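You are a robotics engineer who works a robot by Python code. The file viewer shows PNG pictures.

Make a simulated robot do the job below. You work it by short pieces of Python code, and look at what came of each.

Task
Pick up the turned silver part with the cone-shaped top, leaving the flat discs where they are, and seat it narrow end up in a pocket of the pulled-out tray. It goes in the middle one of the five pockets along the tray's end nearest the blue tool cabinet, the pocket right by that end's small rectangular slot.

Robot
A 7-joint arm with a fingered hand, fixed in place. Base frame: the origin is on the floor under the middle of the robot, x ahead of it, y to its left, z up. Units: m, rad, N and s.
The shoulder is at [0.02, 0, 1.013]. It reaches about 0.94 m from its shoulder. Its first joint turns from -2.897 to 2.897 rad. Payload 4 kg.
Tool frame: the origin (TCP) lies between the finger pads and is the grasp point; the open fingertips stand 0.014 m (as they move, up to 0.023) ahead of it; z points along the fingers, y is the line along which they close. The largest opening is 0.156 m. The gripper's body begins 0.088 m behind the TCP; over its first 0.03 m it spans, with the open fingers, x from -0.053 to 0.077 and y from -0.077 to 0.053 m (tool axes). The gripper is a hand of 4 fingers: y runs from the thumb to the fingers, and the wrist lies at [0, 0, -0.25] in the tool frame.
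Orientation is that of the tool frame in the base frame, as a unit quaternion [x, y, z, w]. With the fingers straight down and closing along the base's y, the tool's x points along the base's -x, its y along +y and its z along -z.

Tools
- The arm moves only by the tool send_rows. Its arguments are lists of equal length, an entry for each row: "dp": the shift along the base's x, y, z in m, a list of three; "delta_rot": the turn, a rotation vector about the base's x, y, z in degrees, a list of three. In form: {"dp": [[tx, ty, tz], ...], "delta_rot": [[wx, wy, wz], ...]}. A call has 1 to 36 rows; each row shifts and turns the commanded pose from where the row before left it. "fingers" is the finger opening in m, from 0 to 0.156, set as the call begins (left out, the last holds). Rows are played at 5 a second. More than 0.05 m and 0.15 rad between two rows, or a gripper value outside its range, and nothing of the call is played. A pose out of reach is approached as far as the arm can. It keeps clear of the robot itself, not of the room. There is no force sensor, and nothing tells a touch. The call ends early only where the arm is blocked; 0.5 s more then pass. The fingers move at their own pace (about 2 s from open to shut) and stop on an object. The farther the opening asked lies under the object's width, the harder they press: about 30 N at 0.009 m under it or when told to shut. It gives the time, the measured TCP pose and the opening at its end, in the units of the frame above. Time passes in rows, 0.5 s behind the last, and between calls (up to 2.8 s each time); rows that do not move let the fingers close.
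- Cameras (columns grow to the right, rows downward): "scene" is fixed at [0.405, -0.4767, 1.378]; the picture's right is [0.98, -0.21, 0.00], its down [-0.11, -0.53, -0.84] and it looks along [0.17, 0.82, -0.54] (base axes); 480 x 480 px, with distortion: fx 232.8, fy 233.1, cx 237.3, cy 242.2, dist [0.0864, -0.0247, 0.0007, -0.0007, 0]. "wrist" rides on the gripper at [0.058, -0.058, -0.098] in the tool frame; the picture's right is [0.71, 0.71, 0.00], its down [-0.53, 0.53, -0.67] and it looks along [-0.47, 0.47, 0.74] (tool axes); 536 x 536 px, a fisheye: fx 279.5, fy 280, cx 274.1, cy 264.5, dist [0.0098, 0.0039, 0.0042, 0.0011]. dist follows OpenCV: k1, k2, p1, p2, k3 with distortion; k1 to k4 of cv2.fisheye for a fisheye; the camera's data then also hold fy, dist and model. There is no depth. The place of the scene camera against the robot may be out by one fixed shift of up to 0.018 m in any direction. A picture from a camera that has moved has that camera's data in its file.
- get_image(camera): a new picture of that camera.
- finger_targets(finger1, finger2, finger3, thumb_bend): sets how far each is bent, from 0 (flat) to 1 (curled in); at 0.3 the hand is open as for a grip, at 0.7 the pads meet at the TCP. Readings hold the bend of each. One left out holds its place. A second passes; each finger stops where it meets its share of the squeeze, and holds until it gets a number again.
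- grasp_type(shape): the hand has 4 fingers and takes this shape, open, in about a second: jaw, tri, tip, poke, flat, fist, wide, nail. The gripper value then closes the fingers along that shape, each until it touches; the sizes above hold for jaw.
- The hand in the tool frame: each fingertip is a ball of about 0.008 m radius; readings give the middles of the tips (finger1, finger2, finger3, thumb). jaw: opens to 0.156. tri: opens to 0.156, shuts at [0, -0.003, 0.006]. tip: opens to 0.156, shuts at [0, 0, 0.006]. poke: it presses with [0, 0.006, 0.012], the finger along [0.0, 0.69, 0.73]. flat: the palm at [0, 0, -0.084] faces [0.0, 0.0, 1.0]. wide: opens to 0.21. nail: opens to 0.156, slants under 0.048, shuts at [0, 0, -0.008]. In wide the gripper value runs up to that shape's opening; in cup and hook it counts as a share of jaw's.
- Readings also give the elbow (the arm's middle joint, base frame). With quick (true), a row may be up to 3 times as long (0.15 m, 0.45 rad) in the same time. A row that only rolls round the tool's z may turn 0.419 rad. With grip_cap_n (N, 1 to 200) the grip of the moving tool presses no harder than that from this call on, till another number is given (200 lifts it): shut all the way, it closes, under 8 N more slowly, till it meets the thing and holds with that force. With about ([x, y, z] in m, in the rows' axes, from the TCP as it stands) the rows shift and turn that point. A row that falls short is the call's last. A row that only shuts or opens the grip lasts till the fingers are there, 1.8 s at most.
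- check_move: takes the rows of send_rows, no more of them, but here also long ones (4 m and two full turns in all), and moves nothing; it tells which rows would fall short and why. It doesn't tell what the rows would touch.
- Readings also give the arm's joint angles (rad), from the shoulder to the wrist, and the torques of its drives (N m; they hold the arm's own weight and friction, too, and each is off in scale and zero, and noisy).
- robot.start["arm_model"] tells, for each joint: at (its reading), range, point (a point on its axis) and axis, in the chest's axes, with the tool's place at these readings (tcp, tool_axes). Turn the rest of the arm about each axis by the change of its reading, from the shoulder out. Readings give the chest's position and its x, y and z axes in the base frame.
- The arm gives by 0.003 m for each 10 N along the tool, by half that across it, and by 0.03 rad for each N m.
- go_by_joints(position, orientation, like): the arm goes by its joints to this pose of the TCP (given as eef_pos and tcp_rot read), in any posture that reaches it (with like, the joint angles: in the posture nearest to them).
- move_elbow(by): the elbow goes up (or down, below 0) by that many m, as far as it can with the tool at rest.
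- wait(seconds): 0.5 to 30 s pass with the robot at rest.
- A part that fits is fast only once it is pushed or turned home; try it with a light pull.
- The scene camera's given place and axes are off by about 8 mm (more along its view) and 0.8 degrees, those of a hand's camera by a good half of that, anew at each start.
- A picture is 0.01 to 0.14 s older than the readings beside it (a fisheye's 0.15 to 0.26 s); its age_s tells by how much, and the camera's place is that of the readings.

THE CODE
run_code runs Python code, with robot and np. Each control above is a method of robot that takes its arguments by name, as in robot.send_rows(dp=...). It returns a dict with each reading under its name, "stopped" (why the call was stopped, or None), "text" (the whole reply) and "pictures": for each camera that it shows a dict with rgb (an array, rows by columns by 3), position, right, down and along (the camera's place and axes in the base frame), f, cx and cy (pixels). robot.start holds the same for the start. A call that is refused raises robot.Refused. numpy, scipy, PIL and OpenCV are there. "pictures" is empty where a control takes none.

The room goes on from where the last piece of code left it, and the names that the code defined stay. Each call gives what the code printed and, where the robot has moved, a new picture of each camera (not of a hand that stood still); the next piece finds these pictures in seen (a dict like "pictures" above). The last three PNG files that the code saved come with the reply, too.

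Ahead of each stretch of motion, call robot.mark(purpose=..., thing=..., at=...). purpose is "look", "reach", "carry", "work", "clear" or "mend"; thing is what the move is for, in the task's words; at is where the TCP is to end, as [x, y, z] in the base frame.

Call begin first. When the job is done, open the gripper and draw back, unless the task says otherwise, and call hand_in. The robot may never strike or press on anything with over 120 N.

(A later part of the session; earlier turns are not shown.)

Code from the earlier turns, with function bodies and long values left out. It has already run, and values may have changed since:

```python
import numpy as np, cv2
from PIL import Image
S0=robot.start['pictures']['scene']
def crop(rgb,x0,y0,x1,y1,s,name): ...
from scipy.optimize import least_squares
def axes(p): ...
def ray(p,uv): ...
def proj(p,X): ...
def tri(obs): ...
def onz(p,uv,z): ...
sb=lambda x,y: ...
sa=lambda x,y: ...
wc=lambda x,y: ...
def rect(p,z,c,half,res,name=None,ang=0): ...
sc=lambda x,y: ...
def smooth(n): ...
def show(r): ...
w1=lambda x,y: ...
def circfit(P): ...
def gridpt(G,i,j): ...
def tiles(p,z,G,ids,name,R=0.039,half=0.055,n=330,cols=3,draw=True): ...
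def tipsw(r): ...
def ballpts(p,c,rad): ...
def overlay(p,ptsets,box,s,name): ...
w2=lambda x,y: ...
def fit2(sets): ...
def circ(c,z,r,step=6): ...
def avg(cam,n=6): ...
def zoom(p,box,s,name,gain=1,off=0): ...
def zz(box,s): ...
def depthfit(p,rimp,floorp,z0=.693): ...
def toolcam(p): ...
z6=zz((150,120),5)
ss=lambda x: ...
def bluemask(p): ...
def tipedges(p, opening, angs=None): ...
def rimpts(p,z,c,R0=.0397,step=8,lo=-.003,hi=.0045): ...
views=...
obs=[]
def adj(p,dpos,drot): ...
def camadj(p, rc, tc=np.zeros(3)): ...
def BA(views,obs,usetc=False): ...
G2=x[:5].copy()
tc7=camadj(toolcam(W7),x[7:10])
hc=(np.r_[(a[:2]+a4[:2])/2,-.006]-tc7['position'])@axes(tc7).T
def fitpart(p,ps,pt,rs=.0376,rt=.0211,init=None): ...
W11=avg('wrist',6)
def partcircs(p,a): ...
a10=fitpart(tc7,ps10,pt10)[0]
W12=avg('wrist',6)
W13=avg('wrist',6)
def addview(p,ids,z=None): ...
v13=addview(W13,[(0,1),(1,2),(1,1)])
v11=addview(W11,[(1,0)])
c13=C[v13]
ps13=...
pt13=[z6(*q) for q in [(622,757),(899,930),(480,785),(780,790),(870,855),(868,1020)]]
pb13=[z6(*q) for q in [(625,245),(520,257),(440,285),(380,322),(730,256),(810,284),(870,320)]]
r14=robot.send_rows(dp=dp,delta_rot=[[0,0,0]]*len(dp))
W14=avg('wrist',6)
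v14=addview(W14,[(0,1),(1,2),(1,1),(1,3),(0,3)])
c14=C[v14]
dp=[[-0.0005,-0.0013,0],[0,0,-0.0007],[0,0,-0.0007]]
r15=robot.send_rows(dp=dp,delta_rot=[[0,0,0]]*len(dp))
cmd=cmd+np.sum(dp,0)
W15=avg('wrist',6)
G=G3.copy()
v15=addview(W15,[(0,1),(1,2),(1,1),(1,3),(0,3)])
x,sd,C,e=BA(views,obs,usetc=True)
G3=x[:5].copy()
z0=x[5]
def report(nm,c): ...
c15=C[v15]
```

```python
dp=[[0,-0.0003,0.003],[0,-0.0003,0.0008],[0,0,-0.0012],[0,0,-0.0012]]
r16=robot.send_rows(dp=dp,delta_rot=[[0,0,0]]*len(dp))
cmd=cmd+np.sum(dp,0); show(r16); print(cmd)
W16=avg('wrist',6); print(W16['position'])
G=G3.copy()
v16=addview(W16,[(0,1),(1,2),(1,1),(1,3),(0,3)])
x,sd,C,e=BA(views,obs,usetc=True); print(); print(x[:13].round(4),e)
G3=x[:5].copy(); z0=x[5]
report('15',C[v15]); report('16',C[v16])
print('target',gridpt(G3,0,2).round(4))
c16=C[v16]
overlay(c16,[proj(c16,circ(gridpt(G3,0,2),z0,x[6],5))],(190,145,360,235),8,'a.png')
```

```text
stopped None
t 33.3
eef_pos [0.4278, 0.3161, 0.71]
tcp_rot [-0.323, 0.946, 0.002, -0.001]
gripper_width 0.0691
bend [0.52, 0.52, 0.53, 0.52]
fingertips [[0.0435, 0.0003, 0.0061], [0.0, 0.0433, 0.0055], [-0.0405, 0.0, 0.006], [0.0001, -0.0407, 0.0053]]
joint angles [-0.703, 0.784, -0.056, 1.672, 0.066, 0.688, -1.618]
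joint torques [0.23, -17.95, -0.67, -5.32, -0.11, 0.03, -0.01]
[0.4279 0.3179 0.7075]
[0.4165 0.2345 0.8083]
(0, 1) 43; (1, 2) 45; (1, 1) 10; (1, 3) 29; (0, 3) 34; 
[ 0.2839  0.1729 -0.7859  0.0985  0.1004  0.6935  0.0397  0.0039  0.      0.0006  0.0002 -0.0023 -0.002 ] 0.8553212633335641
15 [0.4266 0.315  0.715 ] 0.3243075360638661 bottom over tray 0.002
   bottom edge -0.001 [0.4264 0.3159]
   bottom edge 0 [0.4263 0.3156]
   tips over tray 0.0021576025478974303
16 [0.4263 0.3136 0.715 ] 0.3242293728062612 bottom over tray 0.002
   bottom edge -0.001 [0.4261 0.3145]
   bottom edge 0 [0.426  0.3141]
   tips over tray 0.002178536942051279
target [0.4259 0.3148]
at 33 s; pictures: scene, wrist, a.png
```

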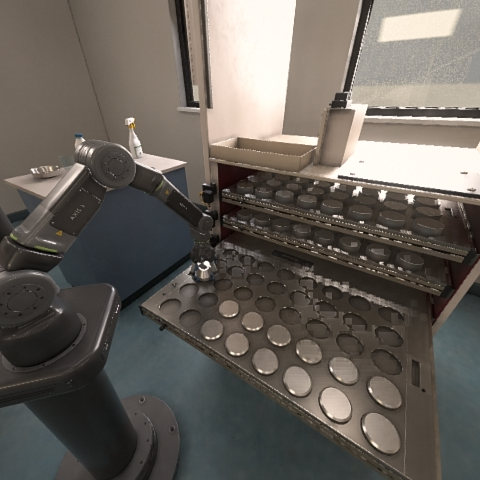

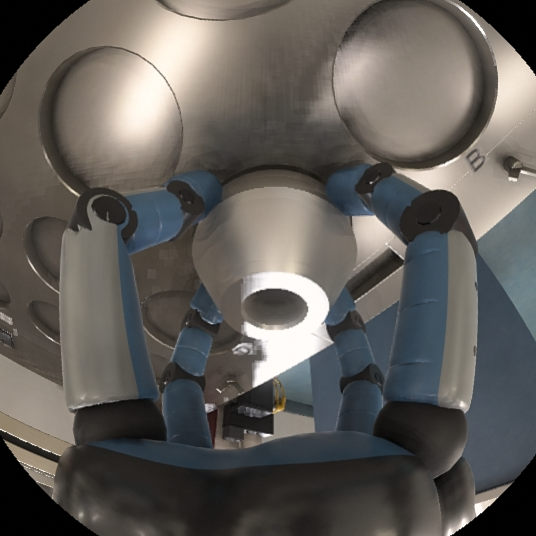

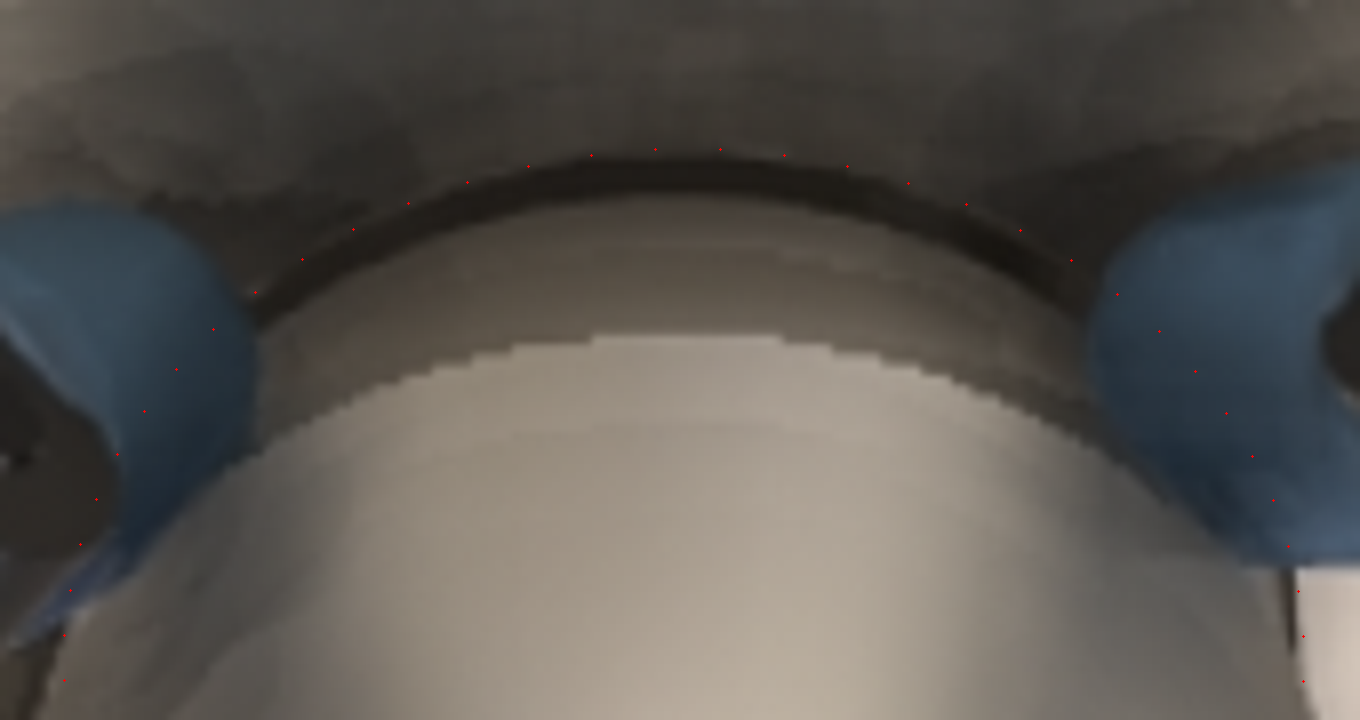

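```python
r17=robot.send_rows(dp=[[0,0,0]]*4,delta_rot=[[0,0,0]]*4,grip_cap_n=2)
show(r17)
W17=avg('wrist',6); print(W17['position'])
overlay(W17,[partcircs(tc7,a10)],(150,120,400,360),5,'a.png')
```

```text
stopped None
t 34.8
eef_pos [0.4281, 0.3163, 0.7104]
tcp_rot [-0.323, 0.946, 0.002, 0.0]
gripper_width 0.0711
bend [0.51, 0.51, 0.52, 0.52]
fingertips [[0.0433, 0.0001, 0.0058], [-0.0002, 0.0448, 0.0061], [-0.0435, -0.0003, 0.006], [0.0001, -0.0442, 0.007]]
joint angles [-0.702, 0.782, -0.056, 1.672, 0.066, 0.686, -1.618]
joint torques [-0.34, -17.84, -0.72, -4.08, -0.09, -0.01, 0.08]
[0.4167 0.2346 0.8086]
at 35 s; pictures: scene, wrist, a.png
```

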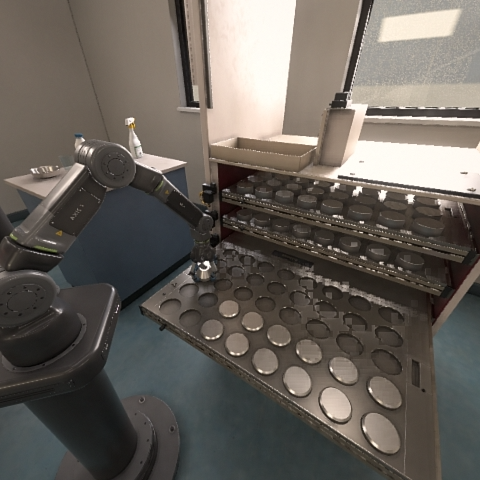

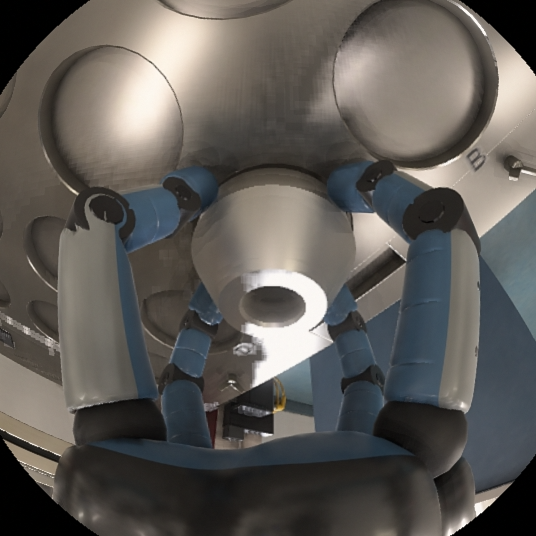

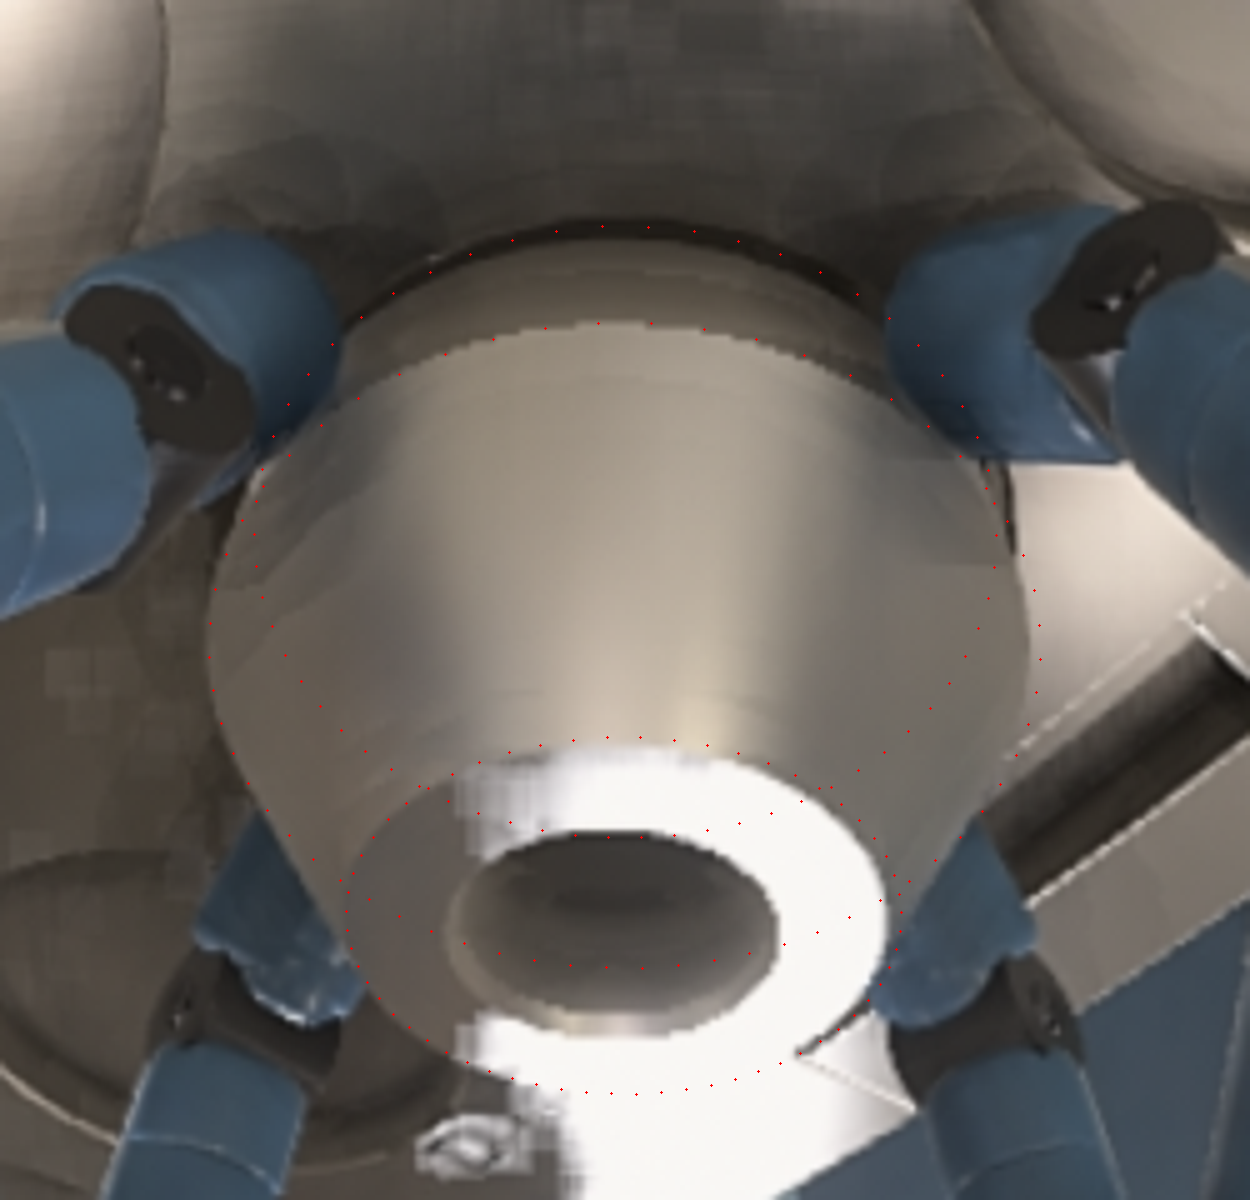

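```python
r18=robot.send_rows(dp=[[0,0,0]]*3,delta_rot=[[0,0,0]]*3,grip_cap_n=1)
show(r18)
W18=avg('wrist',6); print(W18['position'])
overlay(W18,[partcircs(tc7,a10)],(150,120,400,360),5,'a.png')
```

```text
stopped None
t 36.1
eef_pos [0.4281, 0.3161, 0.7104]
tcp_rot [-0.323, 0.946, 0.002, -0.001]
gripper_width 0.0727
bend [0.51, 0.51, 0.52, 0.52]
fingertips [[0.0433, 0.0001, 0.0058], [-0.0002, 0.0448, 0.0061], [-0.0444, -0.0002, 0.0062], [0.0004, -0.0435, 0.0064]]
joint angles [-0.702, 0.784, -0.056, 1.669, 0.066, 0.691, -1.618]
joint torques [0.56, -16.69, -0.35, -5.0, 0.07, -0.11, -0.02]
[0.417  0.2346 0.8087]
at 36 s; pictures: scene, wrist, a.png
```

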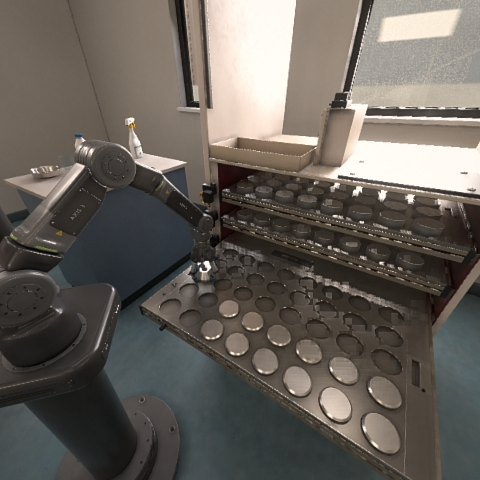

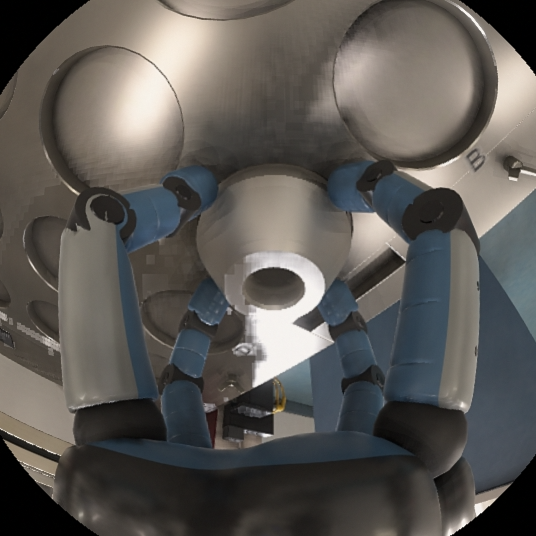

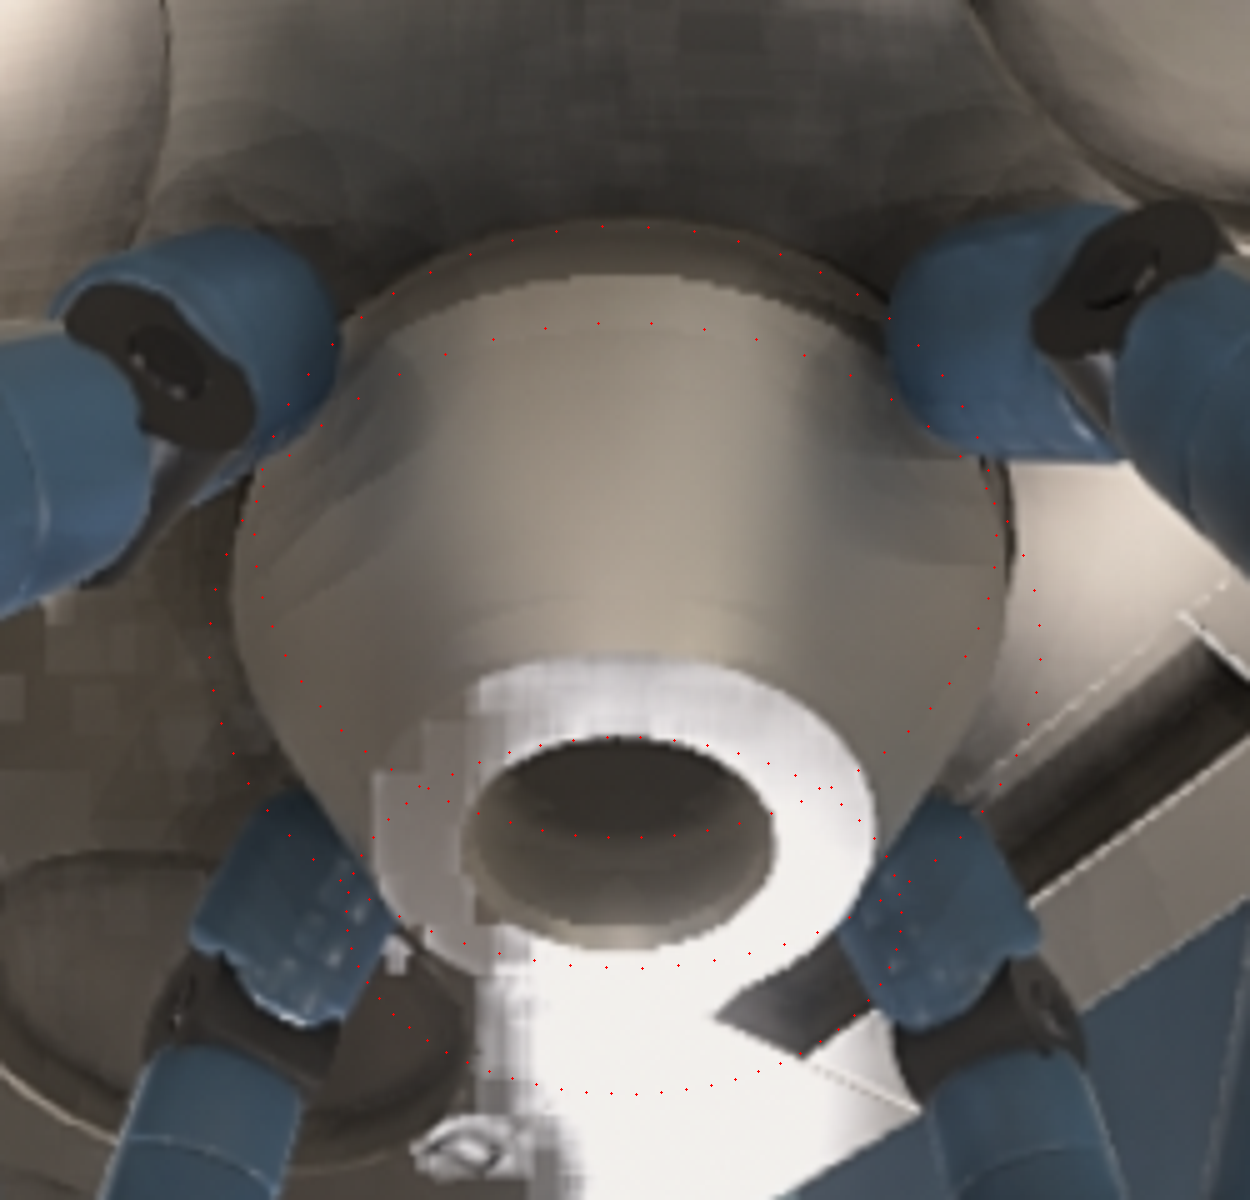

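```python
G=G3.copy()
v18=addview(W18,[(0,1),(1,2),(1,1),(1,3),(0,3)])
x,sd,C,e=BA(views,obs,usetc=True); print(); G3=x[:5].copy(); z0=x[5]; c18=C[v18]
ps18=[z6(*q) for q in [(625,274),(500,290),(400,328),(750,289),(850,328),(233,590),(1007,590),(248,675),(992,675)]]
pt18=[z6(*q) for q in [(622,653),(877,828),(490,678),(750,678),(845,745),(835,935),(366,828)]]
a,e=fitpart(c18,ps18,pt18,init=np.r_[c18['position'][:2]+[.011,.082],c18['position'][2]-.1]); print(a.round(4),e,'bottom over tray',round(a[2]-.0195-z0,4),'target',gridpt(G3,0,2).round(4))
print(circfit(onz(c18,ps18,a[2])),circfit(onz(c18,pt18,a[2]+.027)))
```

```text
(0, 1) 41; (1, 2) 45; (1, 1) 9; (1, 3) 30; (0, 3) 36; 
[0.4268 0.3137 0.7041] 0.4132050905019737 bottom over tray -0.0089 target [0.4258 0.3147]
(array([0.42661766, 0.31283837]), np.float64(0.03714197883581718), np.float64(0.0001530746098841439)) (array([0.42680956, 0.31417401]), np.float64(0.020994481995103047), np.float64(0.00016850257143237828))
at 36 s; pictures: none, as the robot has not moved
```

```python
goal=cmd+np.array([-0.02,-0.03,0.125])
robot.mark(purpose='clear',thing='turned silver part with the cone-shaped top',at=goal.round(3).tolist())
dz=np.array([.002,.002,.006,.013,.02,.024,.023,.018,.012,.005]); lat=np.array([0,0,0,0,0,.1,.25,.3,.25,.1])
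dp=np.c_[-0.02*lat,-0.03*lat,dz].tolist()
r19=robot.send_rows(dp=dp,delta_rot=[[0,0,0]]*len(dp),fingers=0.12,grip_cap_n=200)
cmd=cmd+np.sum(dp,0); show(r19)
W19=avg('wrist',6); S19=avg('scene',6)
zoom(W19,(170,120,390,320),5,'a.png',1.2,10)
A=rect(S0,0.694,(0.64,0.05),0.46,0.0014,None,-np.pi/4); B=rect(S19,0.694,(0.64,0.05),0.46,0.0014,None,-np.pi/4)
Image.fromarray(np.hstack([A,B])).save('b.png')
crop(S19['rgb'],150,230,270,350,8,'c.png')
```

```text
stopped None
t 38.6
eef_pos [0.4084, 0.2858, 0.8331]
tcp_rot [-0.323, 0.947, 0.002, 0.001]
gripper_width 0.1174
bend [0.39, 0.4, 0.39, 0.4]
fingertips [[0.0669, 0.0002, 0.0058], [0.0003, 0.0664, 0.0057], [-0.0677, 0.0006, 0.0056], [0.0, -0.0684, 0.0055]]
joint angles [-0.677, 0.457, -0.049, 1.81, 0.033, 0.871, -1.618]
joint torques [0.2, -16.64, -0.24, -6.81, -0.02, 0.1, -0.02]
at 39 s; pictures: scene, wrist, a.png, b.png, c.png
```

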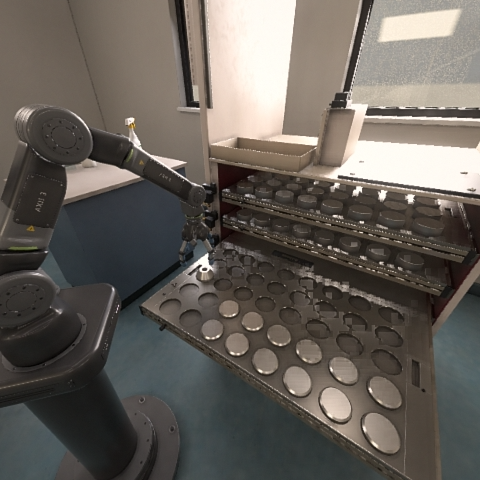

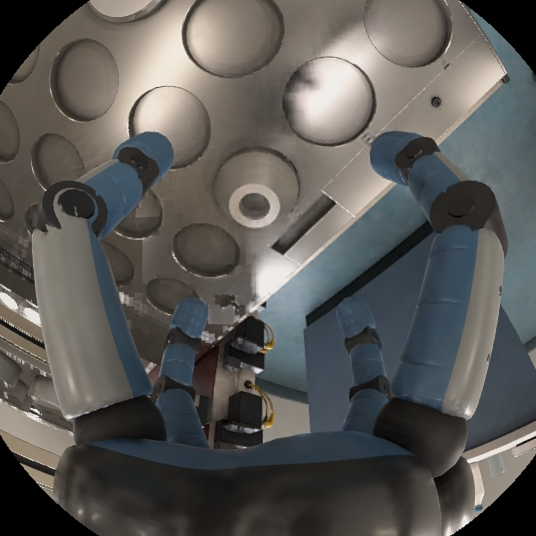

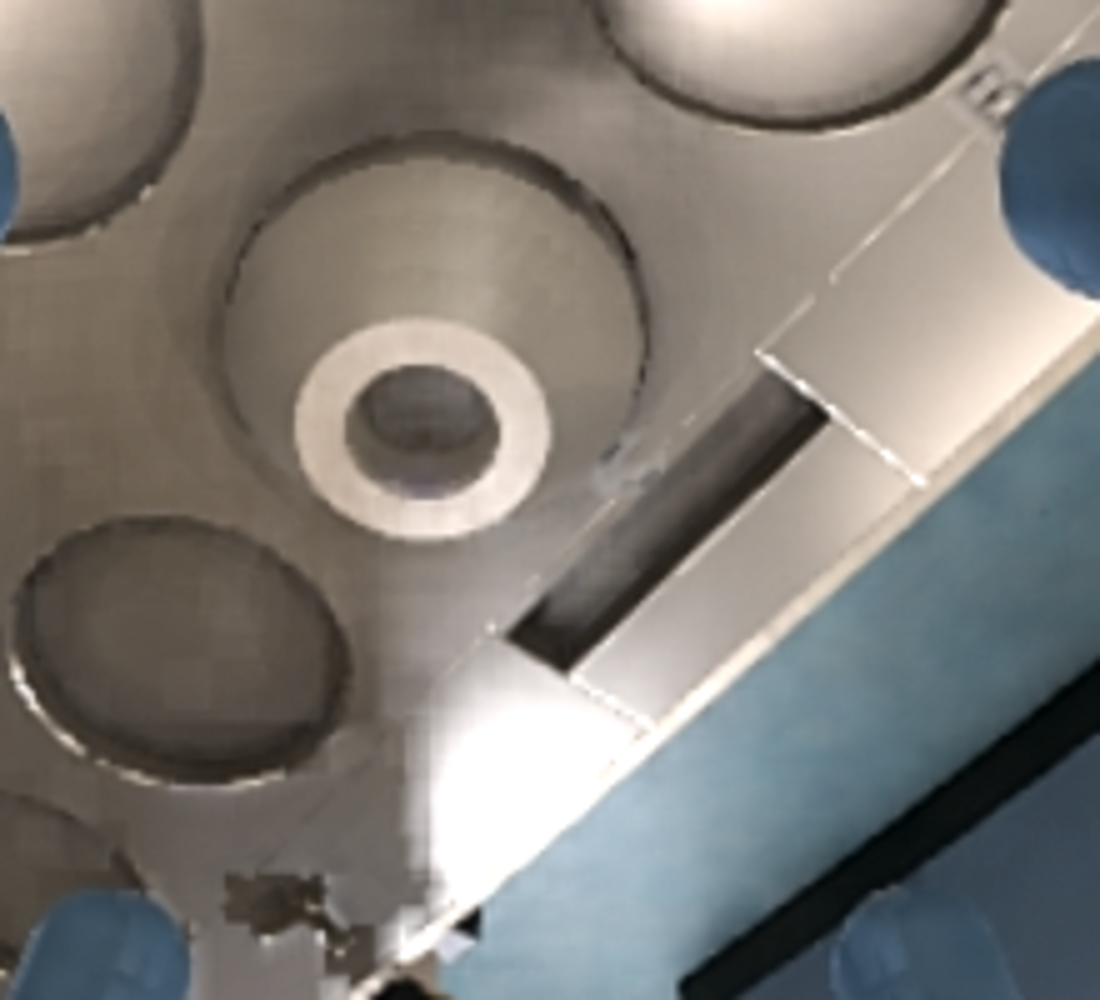

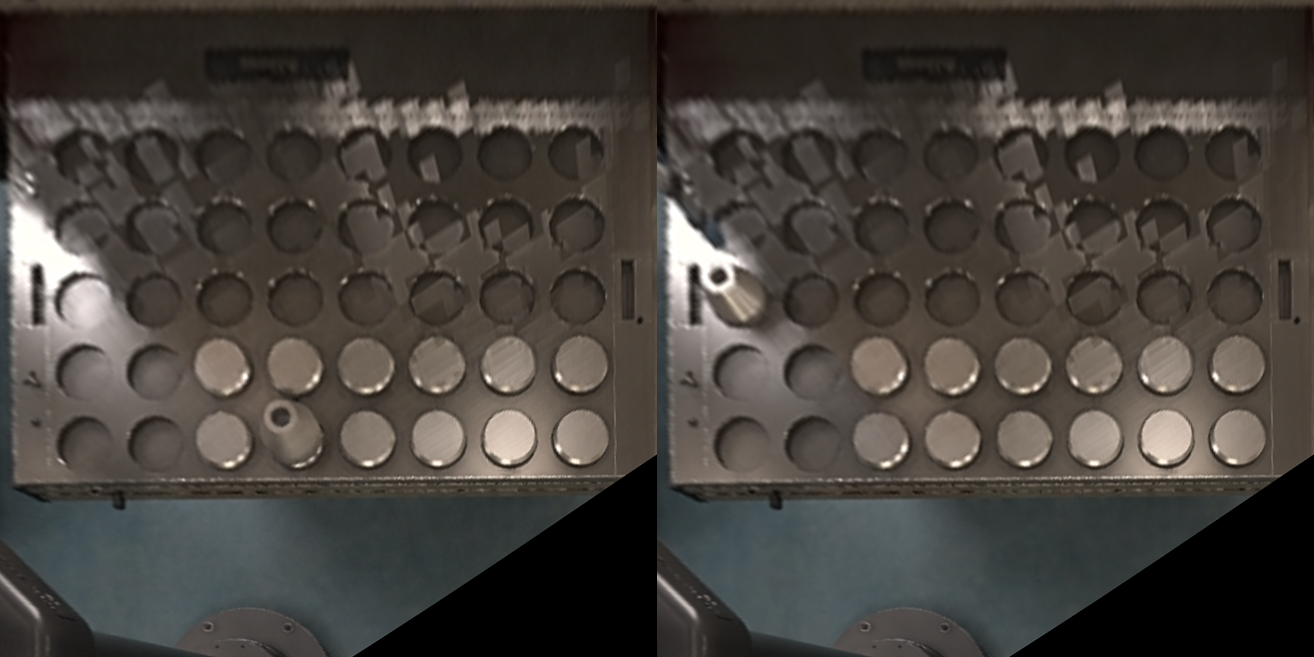

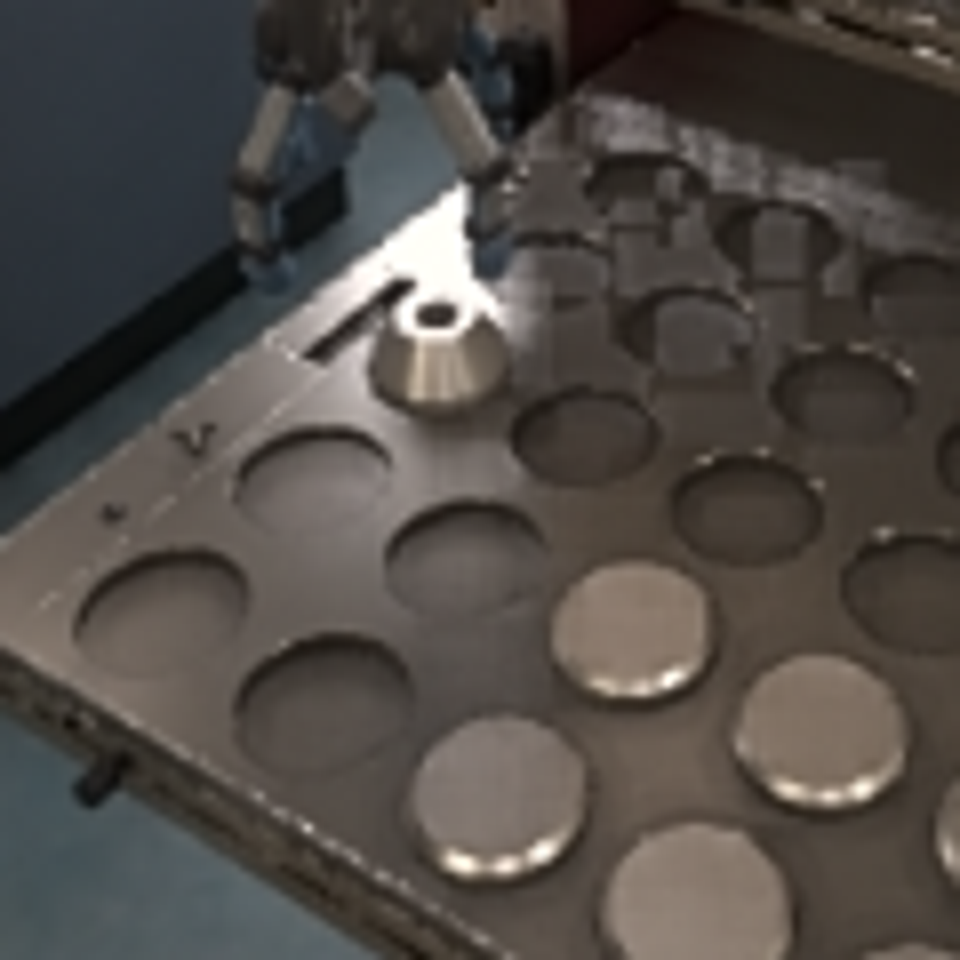

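```python
G=G3.copy()
v19=addview(W19,[(0,0),(0,1),(1,2),(1,1),(2,2),(0,3)])
x,sd,C,e=BA(views,obs,usetc=True); print(); G3=x[:5].copy(); z0=x[5]; c19=C[v19]
z19=zz((170,120),5)
pt19=[z19(*q) for q in [(425,317),(294,428),(552,430),(422,541),(333,350),(515,352),(330,506),(513,508)]]
tg=gridpt(G3,0,2)
for h in (.034,.0365,.039,.0465):
    c,r,e=circfit(onz(c19,pt19,z0+h)); print(h,((c-tg)*1000).round(1),round(r,4))
c,r,e=circfit(onz(c19,pt19,z0+.0365)); 
X,err=tri([(c19,z19(423,429)),(c18,proj(c18,np.r_[circfit(onz(c18,pt18,z0+.0375))[0],z0+.0375])[0])]); print('top over tray',X[2]-z0,(X[:2]-tg)*1000,err)
```

```text
(0, 0) 36; (0, 1) 60; (1, 2) 50; (1, 1) 41; (2, 2) 58; (0, 3) 60; 
0.034 [1.5 2.6] 0.0217
0.0365 [1.2 1.2] 0.0214
0.039 [ 0.8 -0.2] 0.0211
0.0465 [-0.4 -4.5] 0.0203
top over tray 0.037377000527085036 [ 0.7635402  -0.28887338] [np.float64(3.280417836257712e-05), np.float64(3.280417836253935e-05)]
at 39 s; pictures: none, as the robot has not moved
```

Request:
hand_in()

```text
Handed in.
```

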